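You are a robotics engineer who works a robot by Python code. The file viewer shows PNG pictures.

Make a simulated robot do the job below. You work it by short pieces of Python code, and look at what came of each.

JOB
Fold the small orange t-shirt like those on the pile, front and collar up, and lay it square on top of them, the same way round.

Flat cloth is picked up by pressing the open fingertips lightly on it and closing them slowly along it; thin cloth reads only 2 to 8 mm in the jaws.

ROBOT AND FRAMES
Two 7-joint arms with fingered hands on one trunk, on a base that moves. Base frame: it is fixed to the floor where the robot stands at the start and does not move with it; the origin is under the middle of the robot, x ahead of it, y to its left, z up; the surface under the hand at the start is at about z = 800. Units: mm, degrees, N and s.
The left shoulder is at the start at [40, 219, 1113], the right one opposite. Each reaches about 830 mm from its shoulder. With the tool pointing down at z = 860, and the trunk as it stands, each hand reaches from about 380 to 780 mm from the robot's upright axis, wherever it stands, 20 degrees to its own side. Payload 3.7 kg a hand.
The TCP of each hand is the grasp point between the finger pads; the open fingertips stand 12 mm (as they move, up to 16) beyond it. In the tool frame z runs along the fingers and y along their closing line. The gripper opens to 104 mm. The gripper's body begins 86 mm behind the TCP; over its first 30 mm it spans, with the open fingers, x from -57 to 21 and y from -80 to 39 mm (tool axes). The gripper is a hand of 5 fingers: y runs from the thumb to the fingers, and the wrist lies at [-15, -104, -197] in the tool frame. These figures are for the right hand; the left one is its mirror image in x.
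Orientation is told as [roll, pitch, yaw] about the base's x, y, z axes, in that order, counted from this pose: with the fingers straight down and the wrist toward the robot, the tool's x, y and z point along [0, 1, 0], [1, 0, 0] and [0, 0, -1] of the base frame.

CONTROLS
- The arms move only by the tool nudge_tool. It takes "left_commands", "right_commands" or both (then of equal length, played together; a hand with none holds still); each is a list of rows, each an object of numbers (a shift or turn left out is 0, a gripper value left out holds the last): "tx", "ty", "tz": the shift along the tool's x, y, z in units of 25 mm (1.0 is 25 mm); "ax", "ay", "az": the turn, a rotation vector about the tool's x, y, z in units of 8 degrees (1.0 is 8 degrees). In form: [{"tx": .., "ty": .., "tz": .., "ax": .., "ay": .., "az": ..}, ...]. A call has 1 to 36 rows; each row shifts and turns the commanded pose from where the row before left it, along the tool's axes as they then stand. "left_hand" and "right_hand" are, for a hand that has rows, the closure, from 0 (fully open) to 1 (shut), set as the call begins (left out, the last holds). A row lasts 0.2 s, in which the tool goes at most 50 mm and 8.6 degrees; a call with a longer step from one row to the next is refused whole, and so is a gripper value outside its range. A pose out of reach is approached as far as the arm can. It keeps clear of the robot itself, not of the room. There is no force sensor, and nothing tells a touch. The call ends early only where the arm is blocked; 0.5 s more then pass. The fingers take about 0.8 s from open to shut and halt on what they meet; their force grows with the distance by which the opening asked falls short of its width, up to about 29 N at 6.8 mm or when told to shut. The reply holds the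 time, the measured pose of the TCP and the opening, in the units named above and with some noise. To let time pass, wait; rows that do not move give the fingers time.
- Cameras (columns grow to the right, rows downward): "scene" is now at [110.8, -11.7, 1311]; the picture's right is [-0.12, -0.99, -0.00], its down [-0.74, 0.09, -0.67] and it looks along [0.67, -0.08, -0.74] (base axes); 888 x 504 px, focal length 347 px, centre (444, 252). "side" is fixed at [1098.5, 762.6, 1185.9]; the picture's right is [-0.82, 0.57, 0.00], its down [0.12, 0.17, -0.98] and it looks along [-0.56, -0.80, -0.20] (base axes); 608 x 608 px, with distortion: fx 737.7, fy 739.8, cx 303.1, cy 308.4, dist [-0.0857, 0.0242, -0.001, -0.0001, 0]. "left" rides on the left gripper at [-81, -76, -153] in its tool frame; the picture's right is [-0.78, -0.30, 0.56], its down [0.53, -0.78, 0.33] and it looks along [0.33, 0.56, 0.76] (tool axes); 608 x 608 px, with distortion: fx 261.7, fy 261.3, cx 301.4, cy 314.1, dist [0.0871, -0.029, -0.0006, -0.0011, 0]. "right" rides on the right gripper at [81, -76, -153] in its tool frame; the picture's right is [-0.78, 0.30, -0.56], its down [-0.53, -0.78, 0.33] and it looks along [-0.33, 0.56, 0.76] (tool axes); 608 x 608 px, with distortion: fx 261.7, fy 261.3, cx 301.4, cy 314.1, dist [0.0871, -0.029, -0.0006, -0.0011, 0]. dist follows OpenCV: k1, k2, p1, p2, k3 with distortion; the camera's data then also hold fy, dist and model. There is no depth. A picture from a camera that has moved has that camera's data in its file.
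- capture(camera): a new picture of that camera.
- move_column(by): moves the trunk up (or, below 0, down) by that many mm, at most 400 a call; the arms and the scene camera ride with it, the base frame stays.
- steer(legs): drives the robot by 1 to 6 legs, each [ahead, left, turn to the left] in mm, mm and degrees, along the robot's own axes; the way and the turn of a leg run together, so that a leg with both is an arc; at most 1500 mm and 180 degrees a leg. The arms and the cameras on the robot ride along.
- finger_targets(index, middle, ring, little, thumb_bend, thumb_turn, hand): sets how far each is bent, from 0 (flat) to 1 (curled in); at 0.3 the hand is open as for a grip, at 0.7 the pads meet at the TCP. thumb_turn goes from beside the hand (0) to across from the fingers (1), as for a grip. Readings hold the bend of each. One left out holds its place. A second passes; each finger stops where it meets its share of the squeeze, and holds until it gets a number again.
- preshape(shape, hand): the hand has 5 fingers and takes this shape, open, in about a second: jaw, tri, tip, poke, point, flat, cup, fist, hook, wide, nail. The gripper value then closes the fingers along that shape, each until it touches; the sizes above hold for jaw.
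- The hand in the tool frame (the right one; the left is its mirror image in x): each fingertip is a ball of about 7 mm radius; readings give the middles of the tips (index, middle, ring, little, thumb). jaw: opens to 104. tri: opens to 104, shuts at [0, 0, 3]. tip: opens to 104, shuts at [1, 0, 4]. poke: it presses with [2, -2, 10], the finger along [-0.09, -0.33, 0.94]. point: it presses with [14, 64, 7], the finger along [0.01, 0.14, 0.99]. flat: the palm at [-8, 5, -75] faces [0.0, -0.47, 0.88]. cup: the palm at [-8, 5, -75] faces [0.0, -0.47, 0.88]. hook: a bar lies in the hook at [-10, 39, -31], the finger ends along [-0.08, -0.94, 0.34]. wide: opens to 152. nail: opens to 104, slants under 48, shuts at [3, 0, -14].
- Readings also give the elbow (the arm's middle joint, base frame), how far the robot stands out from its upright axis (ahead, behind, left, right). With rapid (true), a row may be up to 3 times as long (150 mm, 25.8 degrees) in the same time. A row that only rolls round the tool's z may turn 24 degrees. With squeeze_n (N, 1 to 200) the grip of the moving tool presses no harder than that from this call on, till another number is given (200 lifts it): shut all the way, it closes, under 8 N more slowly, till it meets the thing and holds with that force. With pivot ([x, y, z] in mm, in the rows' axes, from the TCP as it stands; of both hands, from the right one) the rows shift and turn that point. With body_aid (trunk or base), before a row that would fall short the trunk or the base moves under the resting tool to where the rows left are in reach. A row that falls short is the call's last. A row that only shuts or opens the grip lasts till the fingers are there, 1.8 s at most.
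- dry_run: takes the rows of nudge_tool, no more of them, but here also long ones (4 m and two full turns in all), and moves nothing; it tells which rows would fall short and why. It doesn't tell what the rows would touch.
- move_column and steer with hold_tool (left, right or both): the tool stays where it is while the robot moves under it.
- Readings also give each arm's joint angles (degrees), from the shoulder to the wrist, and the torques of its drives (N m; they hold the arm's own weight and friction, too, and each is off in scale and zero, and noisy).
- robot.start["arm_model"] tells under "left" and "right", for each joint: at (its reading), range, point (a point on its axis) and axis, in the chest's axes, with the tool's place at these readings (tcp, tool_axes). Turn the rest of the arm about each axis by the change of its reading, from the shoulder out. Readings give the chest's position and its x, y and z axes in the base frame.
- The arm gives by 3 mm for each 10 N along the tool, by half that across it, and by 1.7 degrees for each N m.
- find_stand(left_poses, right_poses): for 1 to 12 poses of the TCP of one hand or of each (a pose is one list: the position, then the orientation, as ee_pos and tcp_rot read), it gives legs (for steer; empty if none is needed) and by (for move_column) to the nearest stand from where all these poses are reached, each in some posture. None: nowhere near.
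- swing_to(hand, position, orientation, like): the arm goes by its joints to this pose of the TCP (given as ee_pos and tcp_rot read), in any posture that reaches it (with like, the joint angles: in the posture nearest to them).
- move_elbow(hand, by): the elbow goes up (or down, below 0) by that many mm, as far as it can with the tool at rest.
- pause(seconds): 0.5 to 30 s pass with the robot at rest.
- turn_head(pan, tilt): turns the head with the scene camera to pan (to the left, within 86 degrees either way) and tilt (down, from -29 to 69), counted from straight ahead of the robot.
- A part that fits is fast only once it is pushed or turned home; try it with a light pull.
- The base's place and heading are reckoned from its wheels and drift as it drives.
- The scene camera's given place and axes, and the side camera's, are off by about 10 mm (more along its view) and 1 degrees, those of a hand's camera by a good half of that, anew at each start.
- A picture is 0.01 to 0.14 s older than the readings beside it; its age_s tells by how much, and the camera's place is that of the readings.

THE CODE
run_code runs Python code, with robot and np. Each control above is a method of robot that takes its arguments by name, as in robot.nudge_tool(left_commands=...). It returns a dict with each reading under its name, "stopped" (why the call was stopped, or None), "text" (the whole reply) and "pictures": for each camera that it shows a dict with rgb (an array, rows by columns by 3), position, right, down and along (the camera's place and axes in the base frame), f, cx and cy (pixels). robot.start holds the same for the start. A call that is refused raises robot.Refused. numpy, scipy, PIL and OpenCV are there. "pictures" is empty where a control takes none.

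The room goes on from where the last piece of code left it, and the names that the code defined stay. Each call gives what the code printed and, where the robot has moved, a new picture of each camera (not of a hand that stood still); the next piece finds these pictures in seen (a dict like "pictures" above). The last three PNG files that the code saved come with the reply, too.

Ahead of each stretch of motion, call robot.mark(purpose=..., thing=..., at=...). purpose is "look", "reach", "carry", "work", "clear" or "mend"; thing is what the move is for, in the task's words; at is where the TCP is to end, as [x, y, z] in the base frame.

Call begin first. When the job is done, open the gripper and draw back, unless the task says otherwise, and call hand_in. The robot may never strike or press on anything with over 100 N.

Request:
begin()

```text
The code runs in /workdir/runs/start0.
time_s: 0.0
left_ee_pos: [471.1, 130.2, 1079.8]
left_tcp_rot: [0.4, -0.2, -0.2]
left_finger_gap: 103.7
left_shape: jaw
left_bend: [0.3, 0.3, 0.3, 0.3, 0.3, 0.97]
left_fingertips: [[-6.2, 57.6, 3.0], [10.7, 59.5, 3.6], [28.6, 60.1, 0.0], [43.1, 56.6, -18.1], [-0.2, -59.1, 1.3]]
left_joint angles: [93.3, 36.9, -60.6, 112.9, 67.5, -106.4, 65.4]
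left_joint torques: [15.55, 1.44, 7.0, -1.03, -0.67, 0.32, 0.02]
left_elbow: [302.9, 396.0, 1138.0]
right_ee_pos: [423.7, -251.6, 1035.1]
right_tcp_rot: [-0.1, 0.5, -0.3]
right_finger_gap: 103.7
right_shape: jaw
right_bend: [0.3, 0.3, 0.3, 0.3, 0.3, 0.97]
right_fingertips: [[6.5, 58.5, 3.5], [-11.3, 59.6, 3.6], [-27.8, 59.5, 0.2], [-42.7, 57.2, -18.7], [-0.3, -58.9, 1.5]]
right_joint angles: [69.8, 57.7, -37.4, 127.2, -111.7, 106.2, -126.7]
right_joint torques: [10.48, 2.92, 5.26, -0.74, -0.78, -0.53, 0.02]
right_elbow: [213.9, -480.9, 1065.9]
trunk travel left (down, up): [-350.0, 121.0]
robot x, y, heading: [-1.5, -0.1, -0.1]
stands out: [540.0, 370.0, 470.0, 560.0]
chest position: [1.8, -0.6, 1112.1]
chest axes: [[1.0, 0.0, -0.0018], [0.0, 1.0, 0.0006], [0.0018, -0.0006, 1.0]]
head pan, tilt: [-7.1, 47.8]
at 0 s; pictures: scene, right, left, side
```

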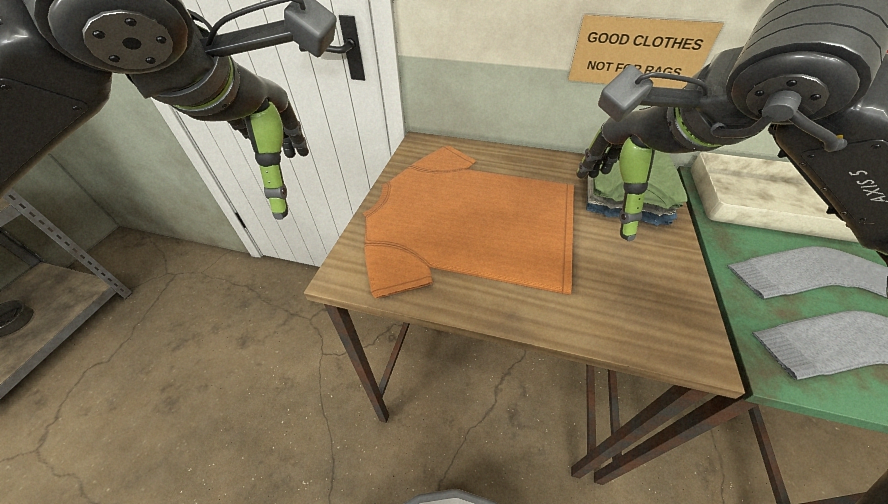

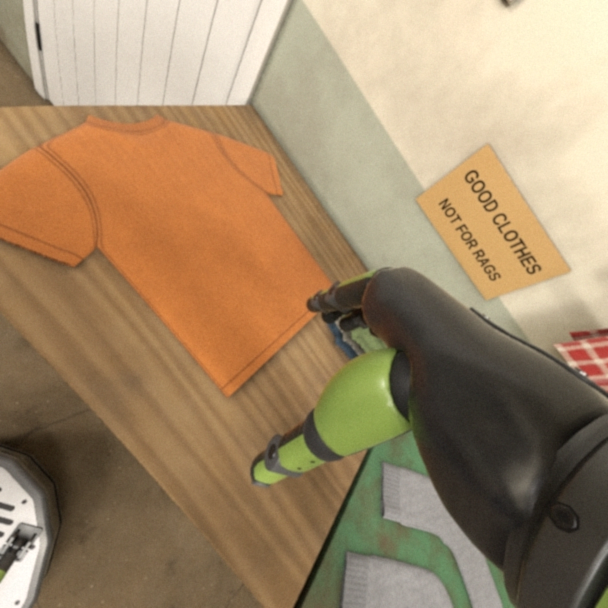

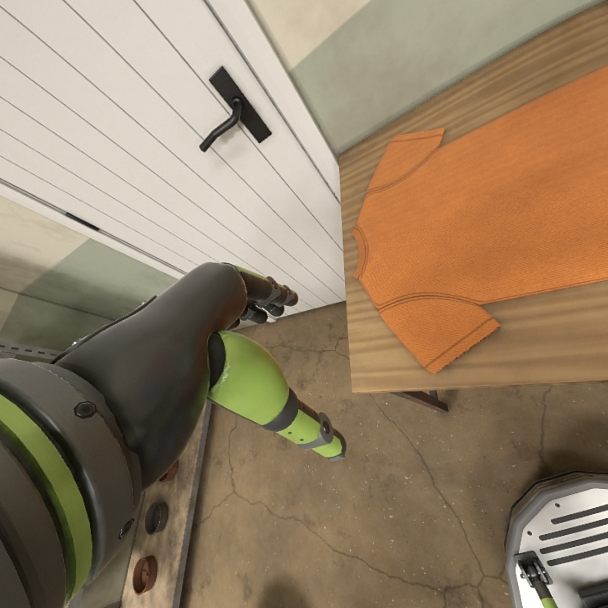

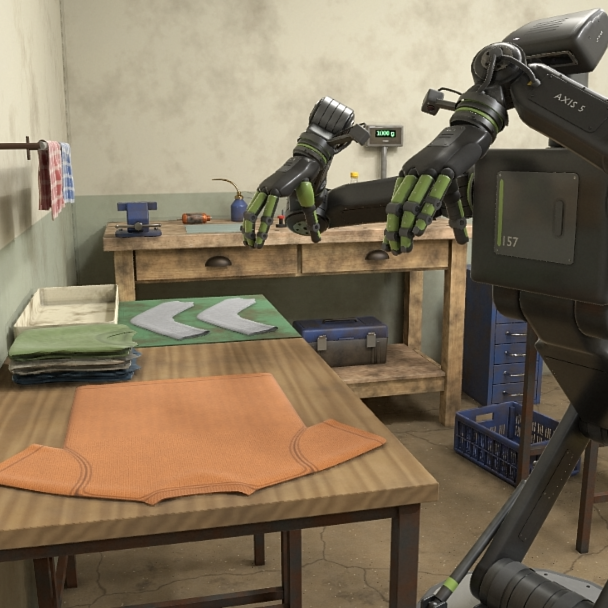

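```python
from PIL import Image
import cv2, json
print(robot.start.keys())
P=robot.start['pictures']
for k,v in P.items():
    print(k,{a:(b if a!='rgb' else b.shape) for a,b in v.items()})
def crop(p,box,s,name):
    im=Image.fromarray(p['rgb'] if isinstance(p,dict) else p).crop(box)
    im=im.resize((int(im.width*s),int(im.height*s)),Image.LANCZOS); im.save(name)
crop(P['scene'],(540,120,740,260),5,'a.png')
crop(P['side'],(0,290,200,420),5,'b.png')
crop(P['scene'],(330,120,610,320),4,'c.png')
print(robot.start['arm_model'])
```

```text
dict_keys(['stopped', 'text', 'time_s', 'left_ee_pos', 'left_tcp_rot', 'left_finger_gap', 'left_shape', 'left_bend', 'left_fingertips', 'left_joint angles', 'left_joint torques', 'left_elbow', 'right_ee_pos', 'right_tcp_rot', 'right_finger_gap', 'right_shape', 'right_bend', 'right_fingertips', 'right_joint angles', 'right_joint torques', 'right_elbow', 'trunk travel left (down, up)', 'robot x, y, heading', 'stands out', 'chest position', 'chest axes', 'head pan, tilt', 'pictures', 'arm_model'])
scene {'position': array([ 110.8,  -11.7, 1311. ]), 'right': array([-1.232e-01, -9.924e-01, -4.000e-04]), 'down': array([-0.7358,  0.0916, -0.671 ]), 'along': array([ 0.6659, -0.0824, -0.7415]), 'f': 347.3, 'cx': 444.0, 'cy': 252.0, 'age_s': 0.038, 'rgb': (504, 888, 3)}
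right {'position': array([ 348.6, -170. , 1188.9]), 'right': array([ 0.2963, -0.7778,  0.5543]), 'down': array([-0.7828, -0.5304, -0.3258]), 'along': array([ 0.5472, -0.3373, -0.766 ]), 'f': 261.7, 'cx': 301.4, 'cy': 314.1, 'fy': 261.3, 'dist': array([ 0.0871, -0.029 , -0.0006, -0.0011,  0.    ]), 'model': 'radial', 'age_s': 0.027, 'rgb': (608, 608, 3)}
left {'position': array([ 393.9,   48.2, 1231.9]), 'right': array([-0.2962, -0.7705, -0.5644]), 'down': array([-0.7736,  0.5401, -0.3314]), 'along': array([ 0.5601,  0.3385, -0.7561]), 'f': 261.7, 'cx': 301.4, 'cy': 314.1, 'fy': 261.3, 'dist': array([ 0.0871, -0.029 , -0.0006, -0.0011,  0.    ]), 'model': 'radial', 'age_s': 0.039, 'rgb': (608, 608, 3)}
side {'position': array([1098.5,  762.6, 1185.9]), 'right': array([-0.8201,  0.5722,  0.    ]), 'down': array([ 0.1168,  0.1673, -0.979 ]), 'along': array([-0.5602, -0.8028, -0.204 ]), 'f': 737.7, 'cx': 303.1, 'cy': 308.4, 'fy': 739.8, 'dist': array([-0.0857,  0.0242, -0.001 , -0.0001,  0.    ]), 'model': 'radial', 'age_s': 0.048, 'rgb': (608, 608, 3)}
{'left': {'at': [93.31, 36.92, -60.57, 112.94, 67.47, -106.44, 65.4], 'range': [[-66.0, 170.0], [-23.0, 147.0], [-147.0, 147.0], [2.0, 144.0], [-164.0, 164.0], [-115.0, 115.0], [-172.0, 172.0]], 'point': [[38.1, 151.3, 0.6], [38.1, 219.8, 0.5], [114.0, 277.0, 5.0], [301.0, 396.4, 25.9], [333.0, 320.1, 74.2], [361.5, 145.9, 166.2], [394.9, 146.0, 122.5]], 'axis': [[0.0, -1.0, 0.0006], [-0.0594, 0.0006, 0.9982], [-0.798, -0.6008, -0.0471], [0.3464, -0.3934, -0.8516], [-0.143, 0.8751, -0.4624], [-0.7236, -0.4112, -0.5543], [-0.6071, -0.0028, 0.7946]], 'slides': [False, False, False, False, False, False, False], 'tcp': [467.2, 131.7, -30.4], 'tool_axes': [[0.0027, 1.0, 0.0056], [1.0, -0.0028, 0.0066], [0.0067, 0.0055, -1.0]]}, 'right':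 {'at': [69.79, 57.7, -37.4, 127.19, -111.67, 106.18, -126.71], 'range': [[-66.0, 170.0], [-23.0, 147.0], [-147.0, 147.0], [2.0, 144.0], [-164.0, 164.0], [-115.0, 115.0], [-172.0, 172.0]], 'point': [[38.1, -150.0, 0.7], [38.1, -218.5, 0.8], [85.8, -298.9, -16.7], [212.3, -480.1, -45.9], [257.4, -417.6, 10.9], [316.8, -264.3, 123.2], [349.6, -264.6, 79.1]], 'axis': [[0.0, -1.0, 0.0006], [-0.3438, -0.0005, -0.939], [0.5018, -0.8454, -0.1832], [-0.4218, -0.424, 0.8014], [0.2983, 0.7698, 0.5643], [-0.6399, 0.6, -0.4802], [0.597, -0.0053, -0.8022]], 'slides': [False, False, False, False, False, False, False], 'tcp': [420.1, -250.4, -74.7], 'tool_axes': [[0.0053, 1.0, -0.0026], [1.0, -0.0053, -0.006], [-0.006, -0.0026, -1.0]]}}
at 0 s; pictures: a.png, b.png, c.png
```

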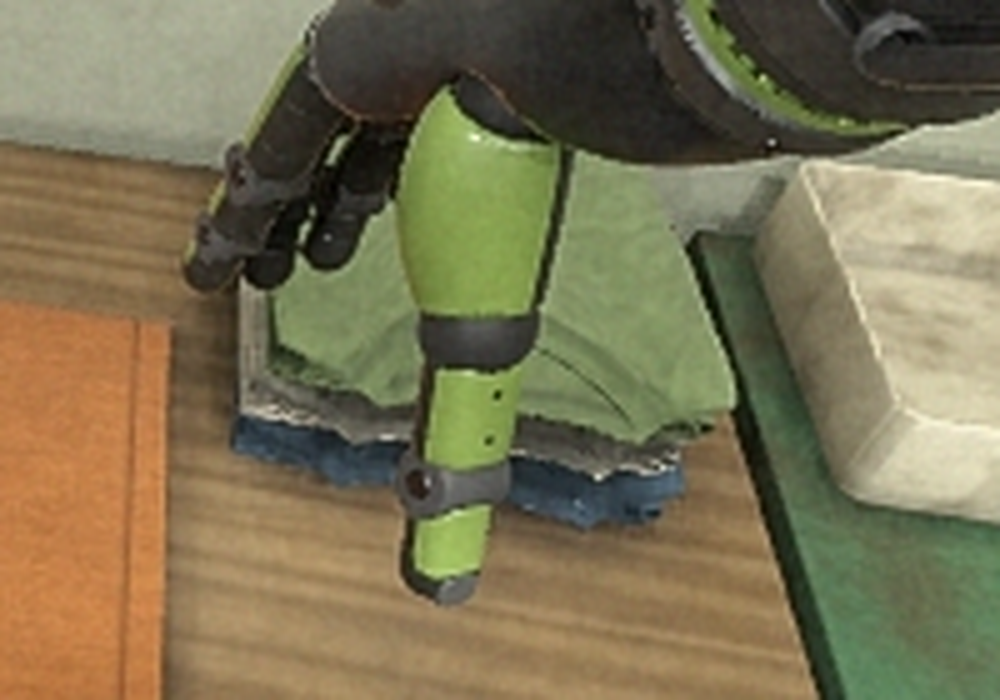

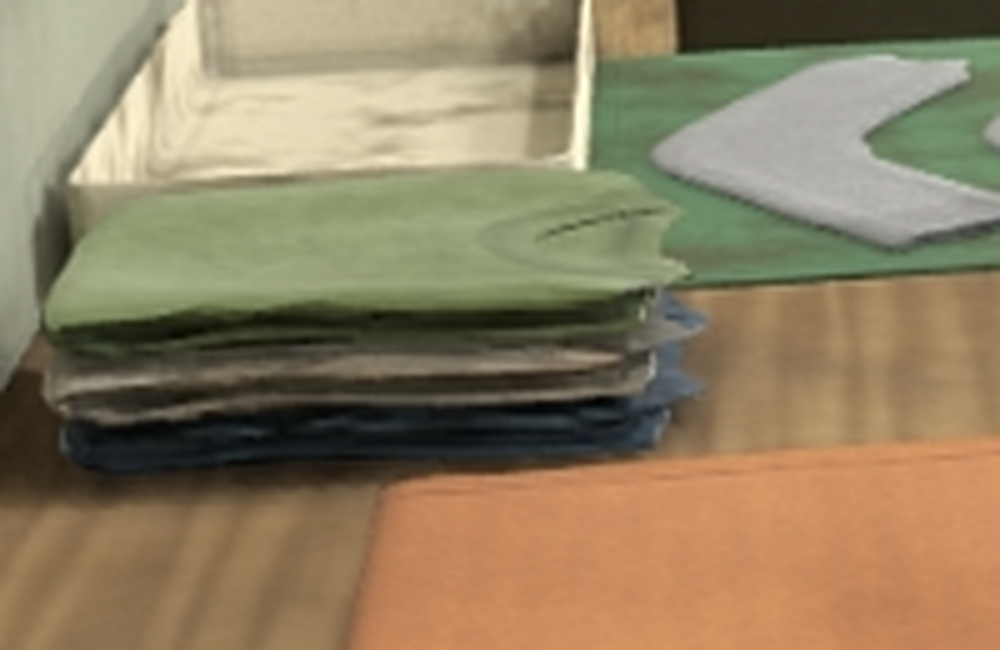

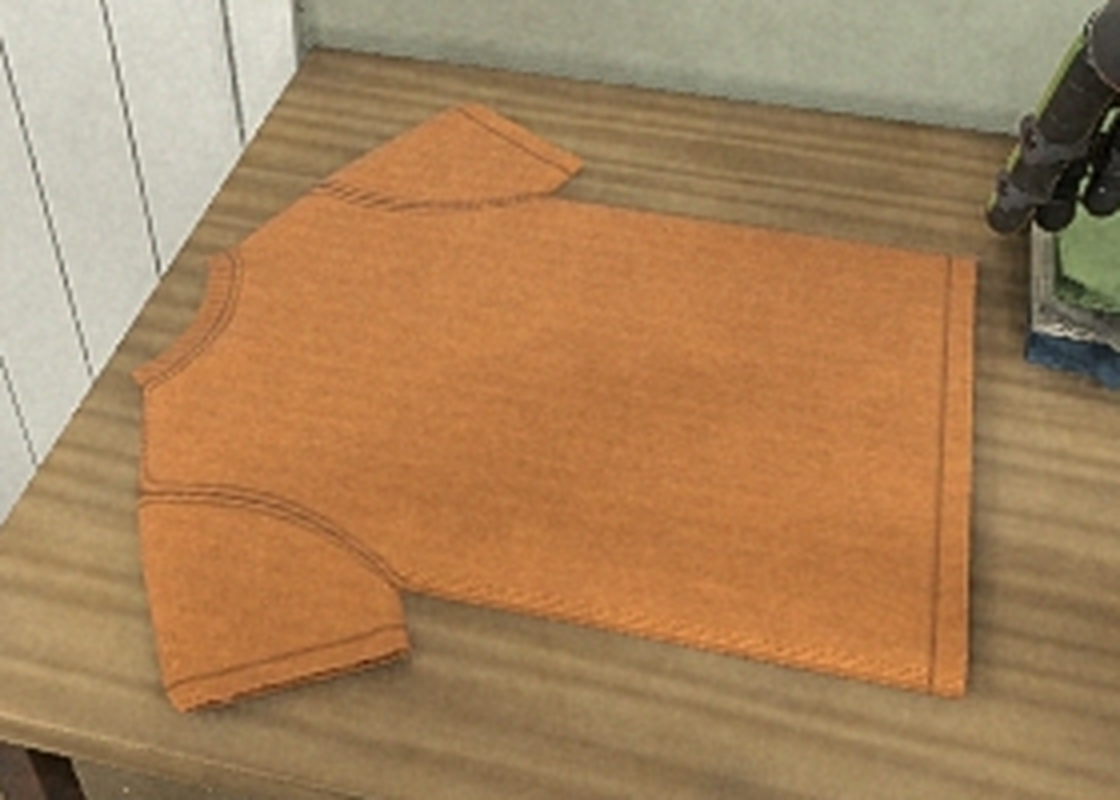

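```python
def ray(p,uv):
    u,v=uv
    fy=p.get('fy',p['f'])
    K=np.array([[p['f'],0,p['cx']],[0,fy,p['cy']],[0,0,1.]])
    d=np.array(p.get('dist',np.zeros(5)),float)
    x,y=cv2.undistortPointsIter(np.array([[[u,v]]],float),K,d,None,None,(3,100,1e-9))[0,0] if hasattr(cv2,'undistortPointsIter') else cv2.undistortPoints(np.array([[[u,v]]],float),K,d)[0,0]
    r=x*np.array(p['right'])+y*np.array(p['down'])+np.array(p['along'])
    return np.array(p['position'],float),r/np.linalg.norm(r)
def onz(p,uv,z=800):
    o,r=ray(p,uv); return o+r*(z-o[2])/r[2]
def proj(p,X):
    X=np.atleast_2d(np.array(X,float))-np.array(p['position'])
    c=np.stack([X@p['right'],X@p['down'],X@p['along']],1)
    x=c[:,0]/c[:,2];y=c[:,1]/c[:,2]
    k1,k2,p1,p2,k3=p.get('dist',np.zeros(5))
    r2=x*x+y*y; f=1+k1*r2+k2*r2**2+k3*r2**3
    xd=x*f+2*p1*x*y+p2*(r2+2*x*x); yd=y*f+p1*(r2+2*y*y)+2*p2*x*y
    return np.stack([xd*p['f']+p['cx'],yd*p.get('fy',p['f'])+p['cy']],1)
def tri(obs):
    A=np.zeros((3,3));b=np.zeros(3)
    for p,uv in obs:
        o,r=ray(p,uv);M=np.eye(3)-np.outer(r,r);A+=M;b+=M@o
    X=np.linalg.solve(A,b)
    return X,[np.round(np.linalg.norm(np.cross(X-ray(p,uv)[0],ray(p,uv)[1])),1) for p,uv in obs]
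def ortho(p,z=800,xr=(300,950),yr=(-550,300),s=1.4,name=None,grid=True):
    # picture: up = +x, left = +y
    xs=np.arange(xr[1],xr[0],-1/s); ys=np.arange(yr[1],yr[0],-1/s)
    X,Y=np.meshgrid(xs,ys,indexing='ij')
    pts=np.stack([X.ravel(),Y.ravel(),np.full(X.size,z)],1)
    uv=proj(p,pts)
    d=(pts-p['position']); dep=d@p['along']; bad=dep/np.linalg.norm(d,axis=1)<0.45
    uv[bad]=-10
    uv=uv.reshape(X.shape+(2,)).astype(np.float32)
    im=cv2.remap(np.ascontiguousarray(p['rgb']),uv[...,0],uv[...,1],cv2.INTER_CUBIC)
    if grid:
        ov=im.copy()
        for x in range(int(np.ceil(xr[0]/50))*50,xr[1],50):
            r=int((xr[1]-x)*s); cv2.line(ov,(0,r),(im.shape[1],r),(255,255,255),1)
        for y in range(int(np.ceil(yr[0]/50))*50,yr[1],50):
            c=int((yr[1]-y)*s); cv2.line(ov,(c,0),(c,im.shape[0]),(255,255,255),1)
        im=cv2.addWeighted(im,0.75,ov,0.25,0)
        for x in range(int(np.ceil(xr[0]/50))*50,xr[1],50):
            cv2.putText(im,str(x),(2,int((xr[1]-x)*s)-2),0,0.4,(0,255,255),1)
        for y in range(int(np.ceil(yr[0]/50))*50,yr[1],50):
            cv2.putText(im,str(y),(int((yr[1]-y)*s)+2,12),0,0.4,(0,255,255),1)
    if name: Image.fromarray(im).save(name)
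    return im
ortho(P['scene'],name='a.png');ortho(P['side'],name='b.png');ortho(P['left'],name='c.png')
np.set_printoptions(precision=1,suppress=True)
for n,obs in {'table near left':[(P['scene'],(304.5,293.5)),(P['left'],(352,392.5)),(P['side'],(438,484))],
 'hem near':[(P['scene'],(571,293.5)),(P['right'],(227,396)),(P['side'],(271,373))],
 'hem far':[(P['scene'],(573.5,185)),(P['side'],(77,387))],
 'table far left':[(P['scene'],(408,131.5)),(P['left'],(338,155)),(P['right'],(250,105))],
 'near sleeve tip':[(P['scene'],(375.5,297.5)),(P['left'],(433,374)),(P['side'],(386,439))],
 'near sleeve low':[(P['scene'],(432.5,283)),(P['left'],(501,325)),(P['right'],(77,265)),(P['side'],(331,419))],
 'far sleeve tip':[(P['scene'],(446.5,145.5)),(P['left'],(395,135)),(P['right'],(274,157))],
 'far sleeve low':[(P['scene'],(475.5,161)),(P['left'],(445,128)),(P['right'],(283,196)),(P['side'],(35,444))],
 }.items():
    print(n,tri(obs),[onz(p,uv)[:2] for p,uv in obs])
```

```text
table near left (array([508.2, 196.7, 804.9]), [np.float64(9.7), np.float64(9.3), np.float64(3.0)]) [array([501.1, 191.8]), array([516.5, 205.8]), array([496.9, 184. ])]
hem near (array([ 434.8, -276.9,  812.3]), [np.float64(1.5), np.float64(4.7), np.float64(5.7)]) [array([ 442.2, -281.8]), array([ 433.2, -277.9]), array([ 413.2, -320.9])]
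hem far (array([ 740.9, -401. ,  808.7]), [np.float64(3.5), np.float64(3.5)]) [array([ 746.8, -404.1]), array([ 731.4, -438.3])]
table far left (array([1122.8,  -19.5,  755.2]), [np.float64(6.1), np.float64(3.6), np.float64(5.7)]) [array([1049.1,  -23.1]), array([1056.7,  -10.2]), array([1032.7,  -35.4])]
near sleeve tip (array([478.5,  70.3, 812.1]), [np.float64(10.3), np.float64(10.3), np.float64(4.3)]) [array([476.7,  65.5]), array([487.6,  79.5]), array([452.5,  38.4])]
near sleeve low (array([495.7, -34.8, 810.4]), [np.float64(6.6), np.float64(12.8), np.float64(6.8), np.float64(6.1)]) [array([496.1, -38.1]), array([507.2, -27.1]), array([497.8, -38.3]), array([467.2, -69.3])]
far sleeve tip (array([1016.3, -133.4,  761.2]), [np.float64(4.7), np.float64(0.5), np.float64(4.5)]) [array([ 960.3, -123.9]), array([ 964.8, -118.8]), array([ 948.7, -138.2])]
far sleeve low (array([ 869.8, -187.9,  804.8]), [np.float64(0.6), np.float64(13.6), np.float64(12.7), np.float64(7.0)]) [array([ 876.3, -189.1]), array([ 879.7, -177.6]), array([ 864.3, -198.3]), array([ 862.5, -219.2])]
at 0 s; pictures: a.png, b.png, c.png
```

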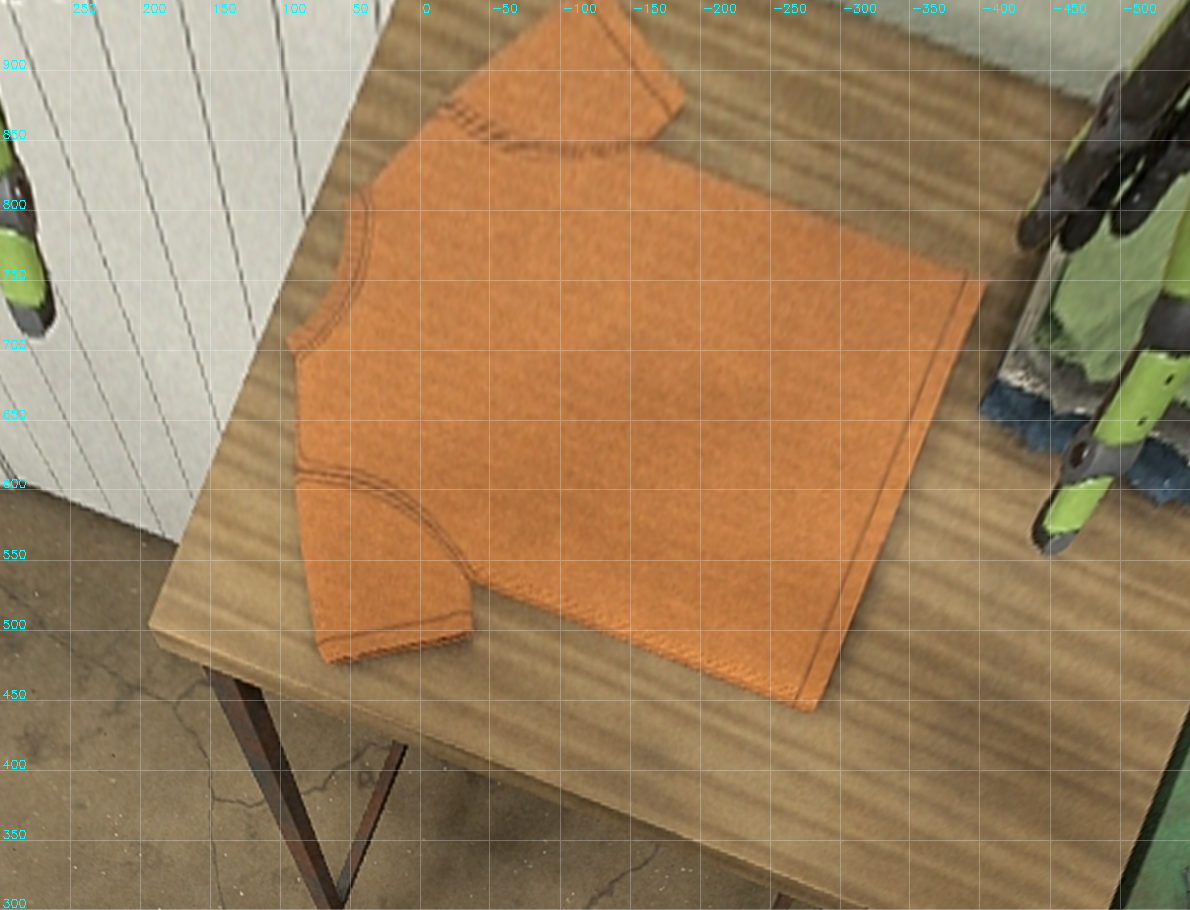

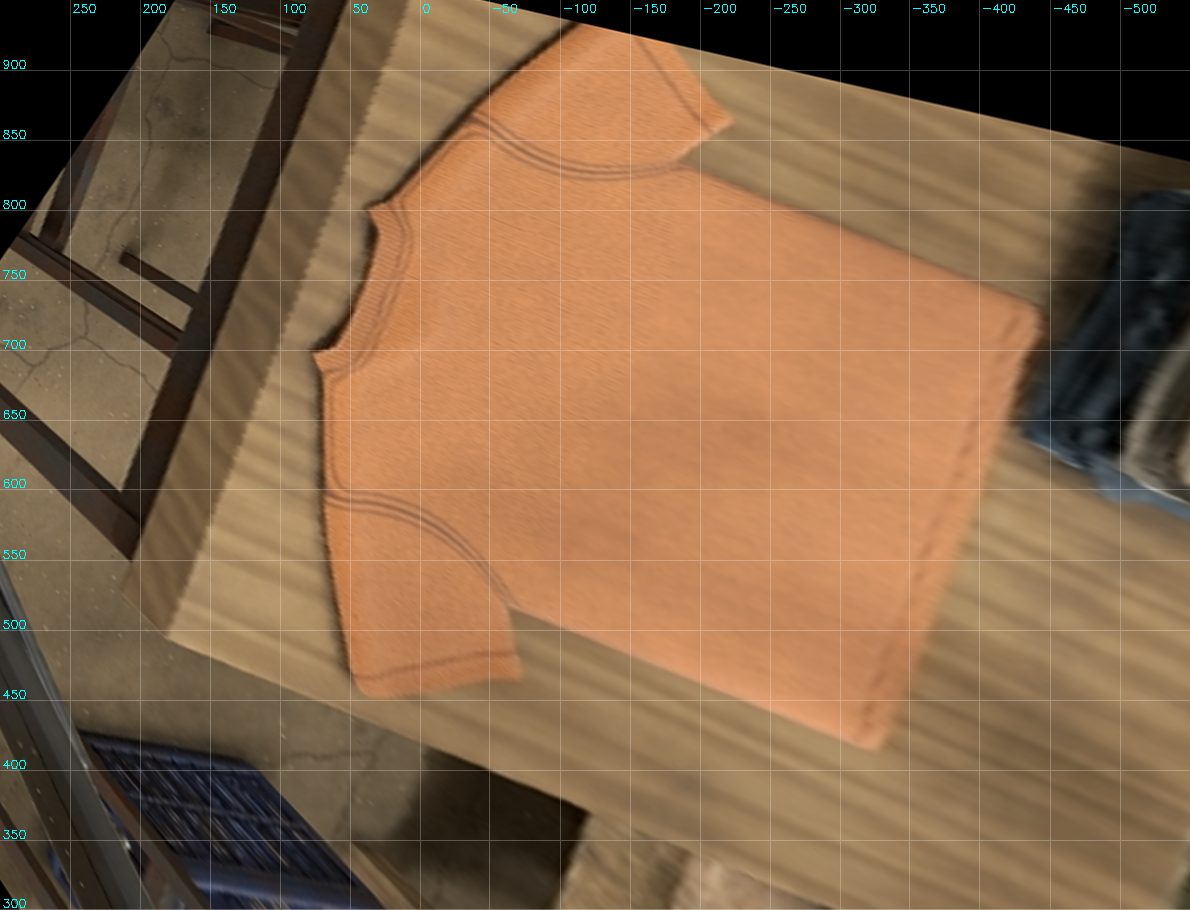

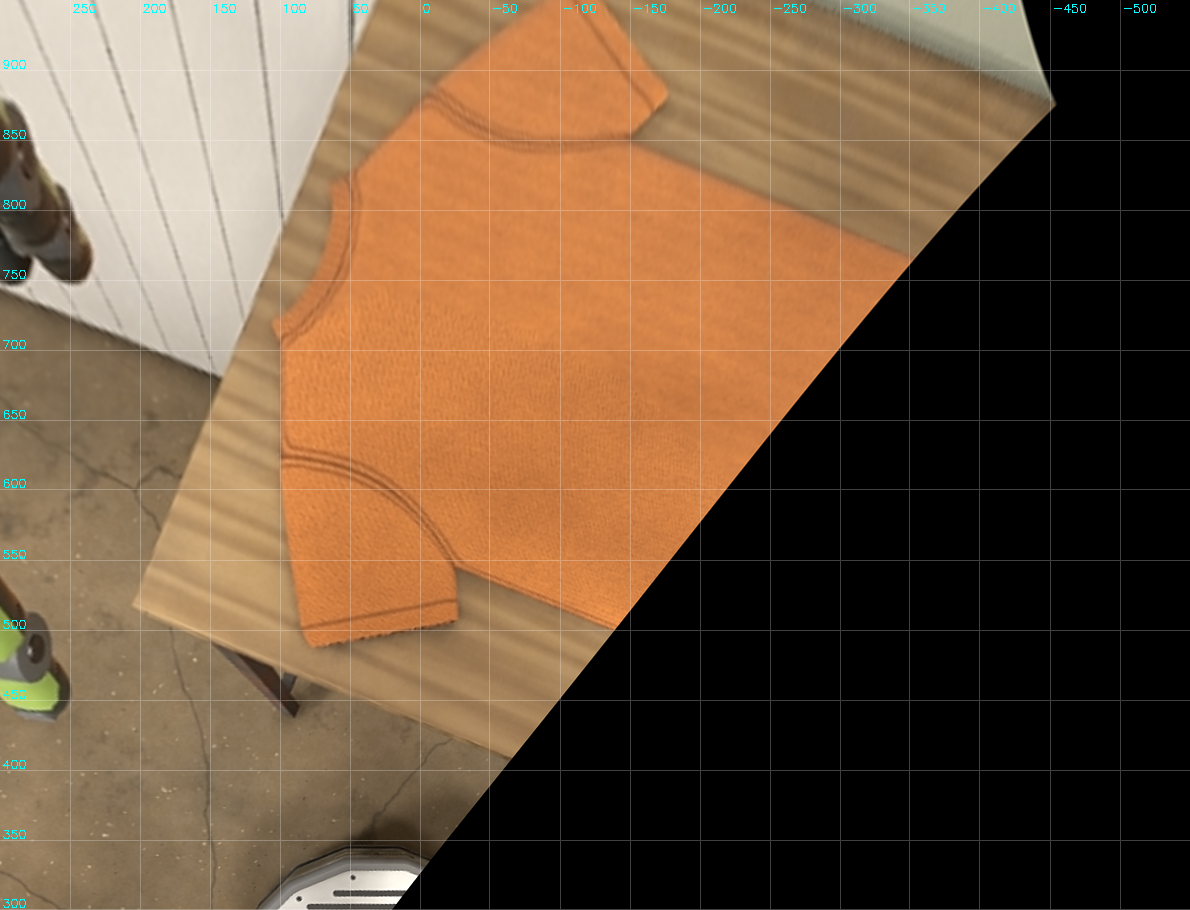

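```python
def cap(cam,n=1):
    ims=[]
    for i in range(n):
        r=robot.capture(camera=cam); p=r['pictures'][cam]; ims.append(p['rgb'].astype(float))
    p=dict(p); p['rgb']=np.clip(np.mean(ims,0),0,255).astype(np.uint8); return p
S0={c:cap(c,4) for c in ['scene','side','left','right']}
crop(S0['side'],(0,400,440,560),3,'a.png')
crop(S0['left'],(330,200,530,400),5,'b.png')
crop(S0['side'],(380,250,608,608),3,'c.png')
r=robot.capture(camera='side'); print(r['text'])
```

```text
taken
at 0 s; pictures: a.png, b.png, c.png
```

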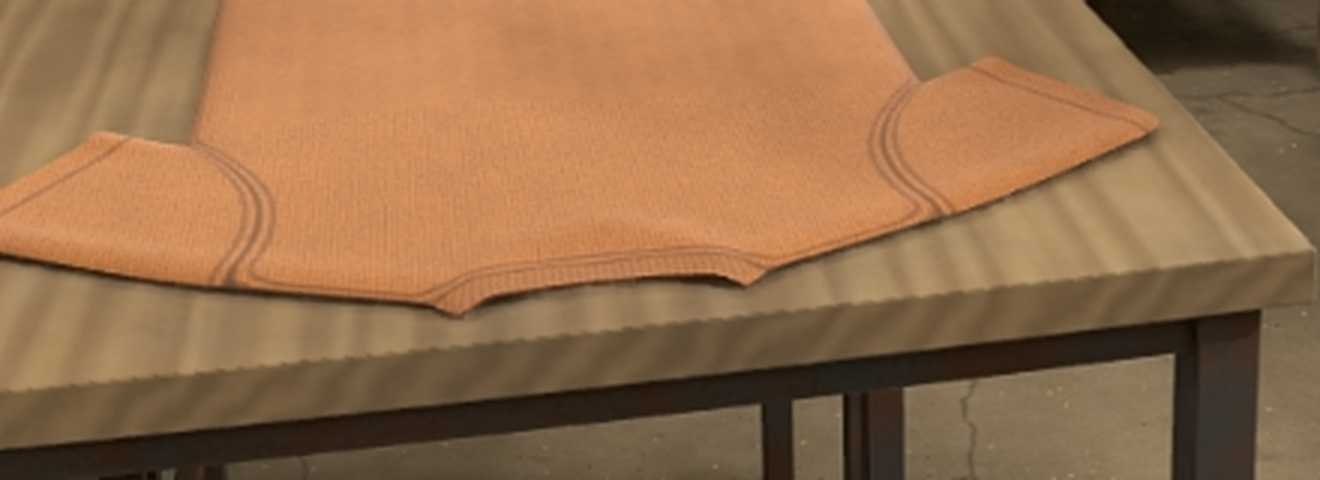

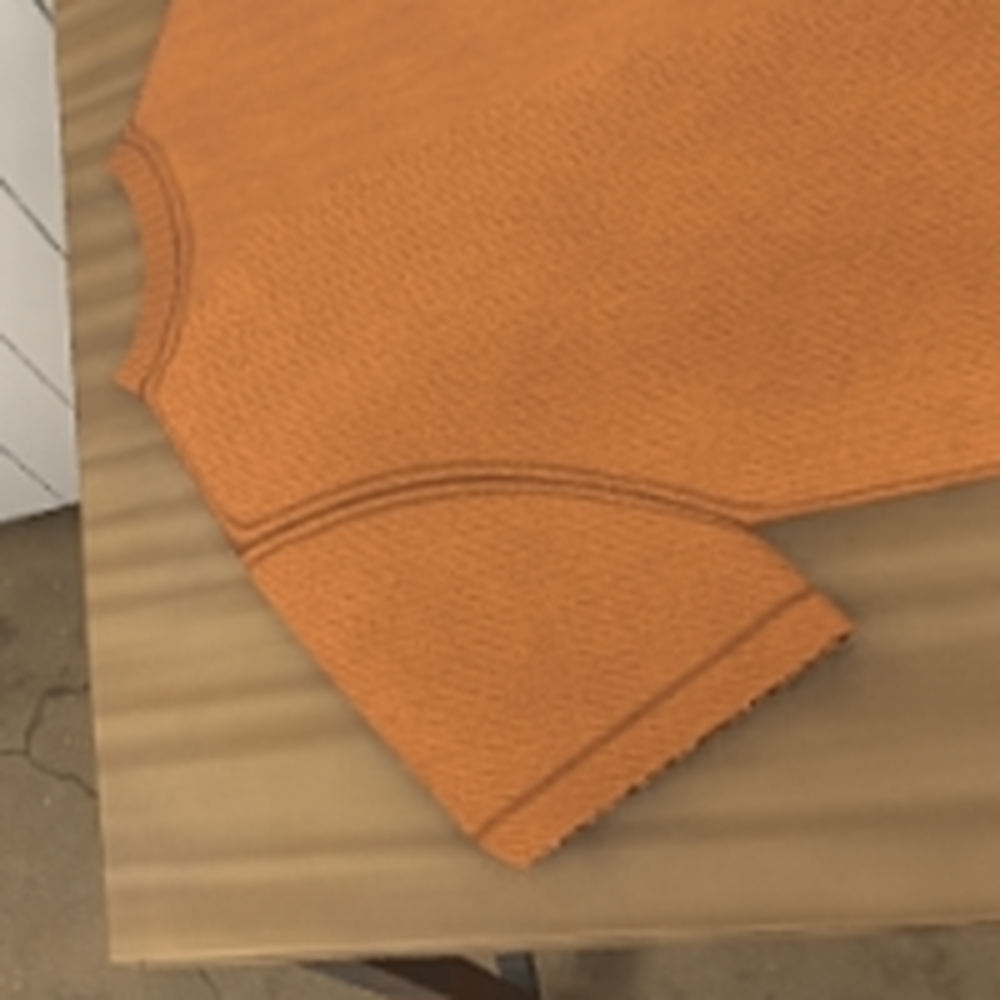

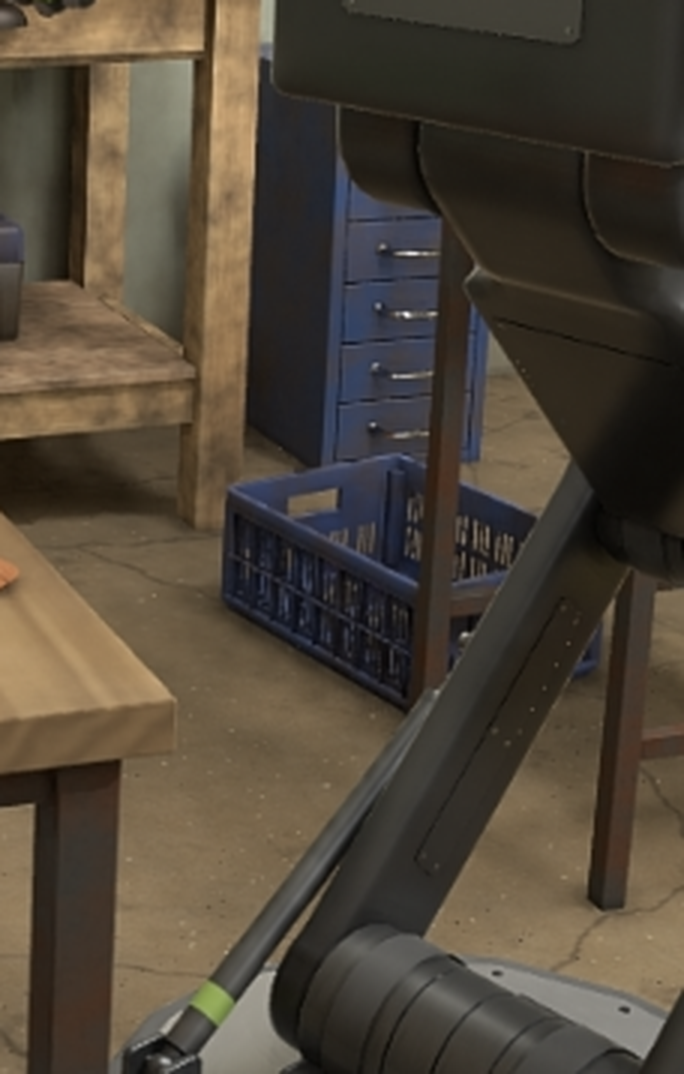

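```python
from scipy.spatial.transform import Rotation as Ro, Slerp
R0=np.array([[0,1,0],[1,0,0],[0,0,-1.]]).T
def rpy2R(rpy): return Ro.from_euler('xyz',rpy,degrees=True).as_matrix()@R0
def R2rpy(R): return Ro.from_matrix(R@R0.T).as_euler('xyz',degrees=True)
def tips(st,h):
    return np.array(st[h+'_ee_pos'])+np.array(st[h+'_fingertips'])@rpy2R(st[h+'_tcp_rot']).T
st=robot.start
def marks(p,pts,box,s,name,col=(255,0,0)):
    im=Image.fromarray(p['rgb']).crop(box); im=np.array(im.resize((int(im.width*s),int(im.height*s)),Image.LANCZOS))
    for uv in proj(p,pts):
        cv2.circle(im,(int((uv[0]+.5-box[0])*s),int((uv[1]+.5-box[1])*s)),3,col,-1)
    if name: Image.fromarray(im).save(name)
    return im
T=np.vstack([tips(st,'left'),tips(st,'right')]);print(T)
marks(S0['side'],T,(230,180,480,270),5,'a.png')
a=marks(S0['scene'],T,(240,120,330,230),6,None);b=marks(S0['scene'],T,(565,140,655,250),6,None)
Image.fromarray(np.hstack([a,b])).save('b.png')
a=marks(S0['left'],T[:5],(230,260,370,480),4,None);b=marks(S0['right'],T[5:],(230,280,370,500),4,None)
Image.fromarray(np.hstack([a,b])).save('c.png')
```

```text
[[ 528.7  123.8 1077. ]
 [ 530.6  140.7 1076.5]
 [ 531.3  158.6 1080.2]
 [ 527.8  173.  1098.4]
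 [ 412.   130.2 1078.3]
 [ 482.2 -245.4 1031.1]
 [ 483.2 -263.2 1031. ]
 [ 483.1 -279.7 1034.4]
 [ 480.8 -294.6 1053.4]
 [ 364.8 -251.6 1034.1]]
at 0 s; pictures: a.png, b.png, c.png
```

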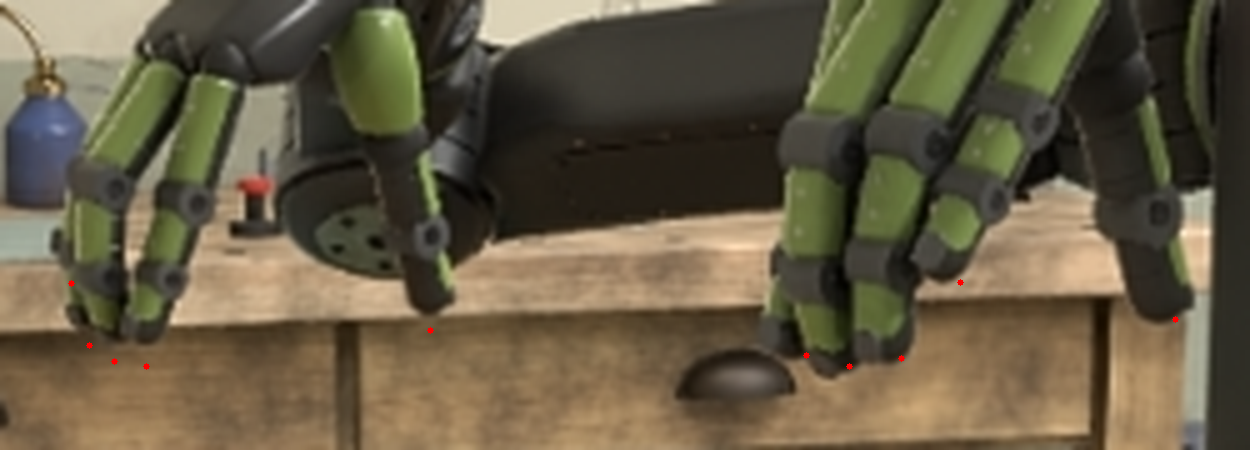

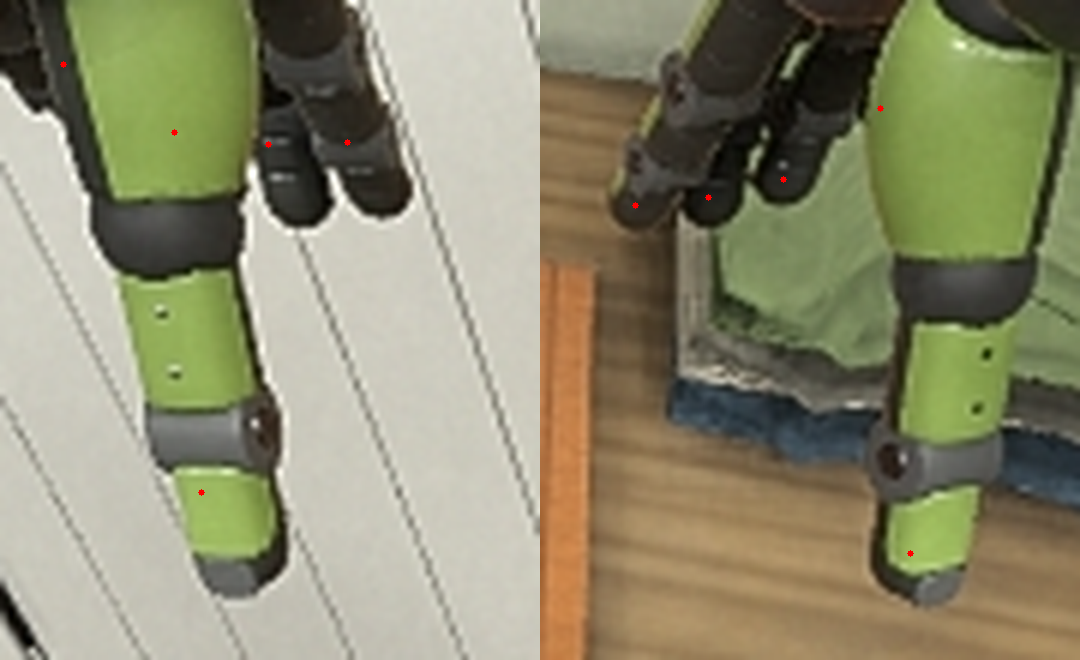

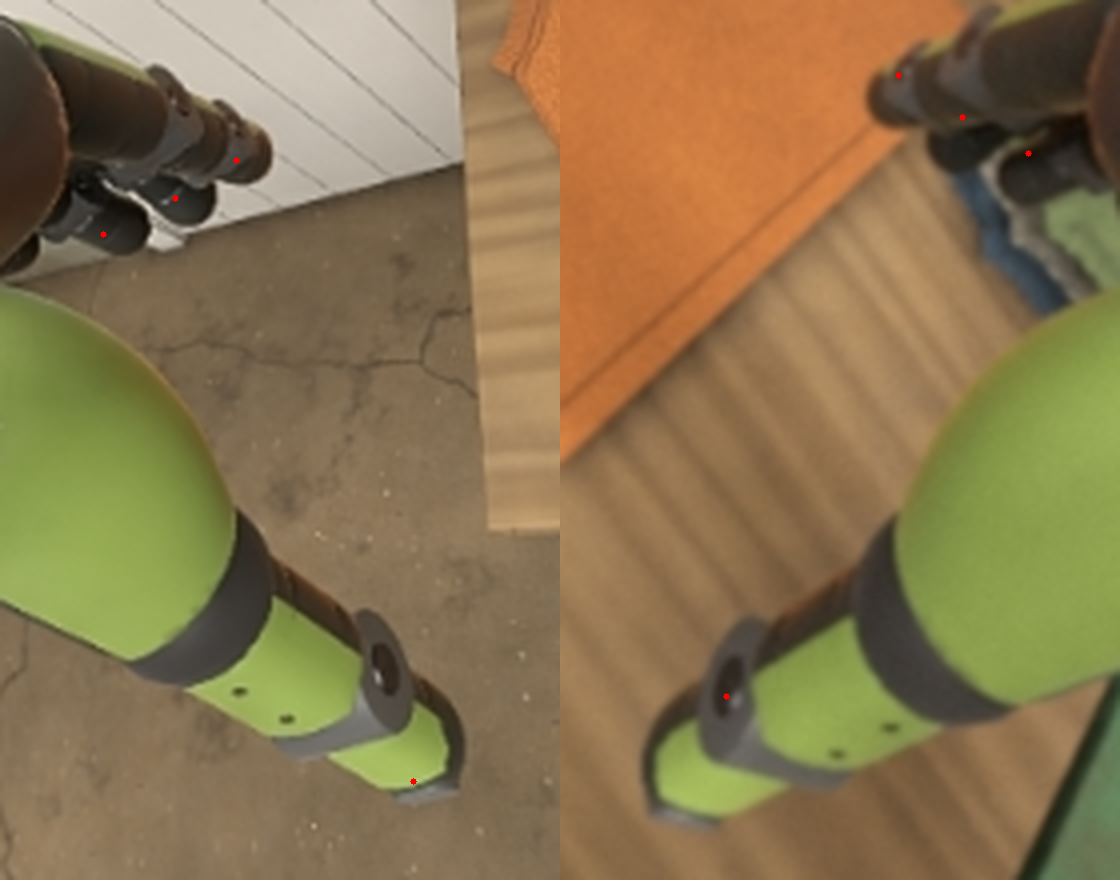

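```python
def patches(p,pts,hw=14,s=8,cols=5,name=None):
    tiles=[]
    for n,(u,v) in pts.items():
        M=np.array([[s,0,-(u-hw)*s],[0,s,-(v-hw)*s]],float)
        t=cv2.warpAffine(p['rgb'],M,(2*hw*s,2*hw*s),flags=cv2.INTER_CUBIC)
        c=hw*s
        for a,b in [((c-20,c),(c-6,c)),((c+6,c),(c+20,c)),((c,c-20),(c,c-6)),((c,c+6),(c,c+20))]: cv2.line(t,a,b,(0,255,255),1)
        cv2.putText(t,f"{n} {u:.1f},{v:.1f}",(2,12),0,0.42,(255,255,255),1); tiles.append(t)
    while len(tiles)%cols: tiles.append(np.zeros_like(tiles[0]))
    im=np.vstack([np.hstack(tiles[i:i+cols]) for i in range(0,len(tiles),cols)])
    if name: Image.fromarray(im).save(name)
    return im
OB={'scene':dict(tnl=(304.5,293.5),tfl=(408,131.5),hn=(571,293.5),hf=(573.5,185),nst=(375.5,297.5),nsl=(432.5,283),fst=(446.5,145.5),fsl=(475.5,161),na=(430,266),fa=(468,169),cn=(363,213.5),cf=(382,184.5),sn=(364.5,243.5),sf=(408,166.5),tnr=(745,392)),
'side':dict(tnl=(438,484),hn=(271,373),hf=(77,387),nst=(386,439),nsl=(331,419),fsl=(35,444),na=(306,427),fa=(63,448),cn=(249,495),cf=(153,505),sn=(312,472),sf=(75,495),tnr=(301,337)),
'left':dict(tnl=(352,392.5),tfl=(338,155),nst=(433,374),nsl=(501,325),fst=(395,135),fsl=(445,128),na=(480,305),fa=(441,145),cn=(353,276),cf=(351,232),sn=(378,310),sf=(367,192)),
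'right':dict(tfl=(250,105),hn=(227,396),nsl=(77,265),fst=(274,157),fsl=(283,196),na=(98,247),fa=(269,195),cn=(89,115),cf=(160,116),sn=(42,146),sf=(217,136))}
patches(S0['scene'],OB['scene'],name='a.png');patches(S0['side'],OB['side'],name='b.png')
Image.fromarray(np.vstack([patches(S0['left'],OB['left'],cols=6),patches(S0['right'],OB['right'],cols=6)])).save('c.png')
```

```text
at 0 s; pictures: a.png, b.png, c.png
```

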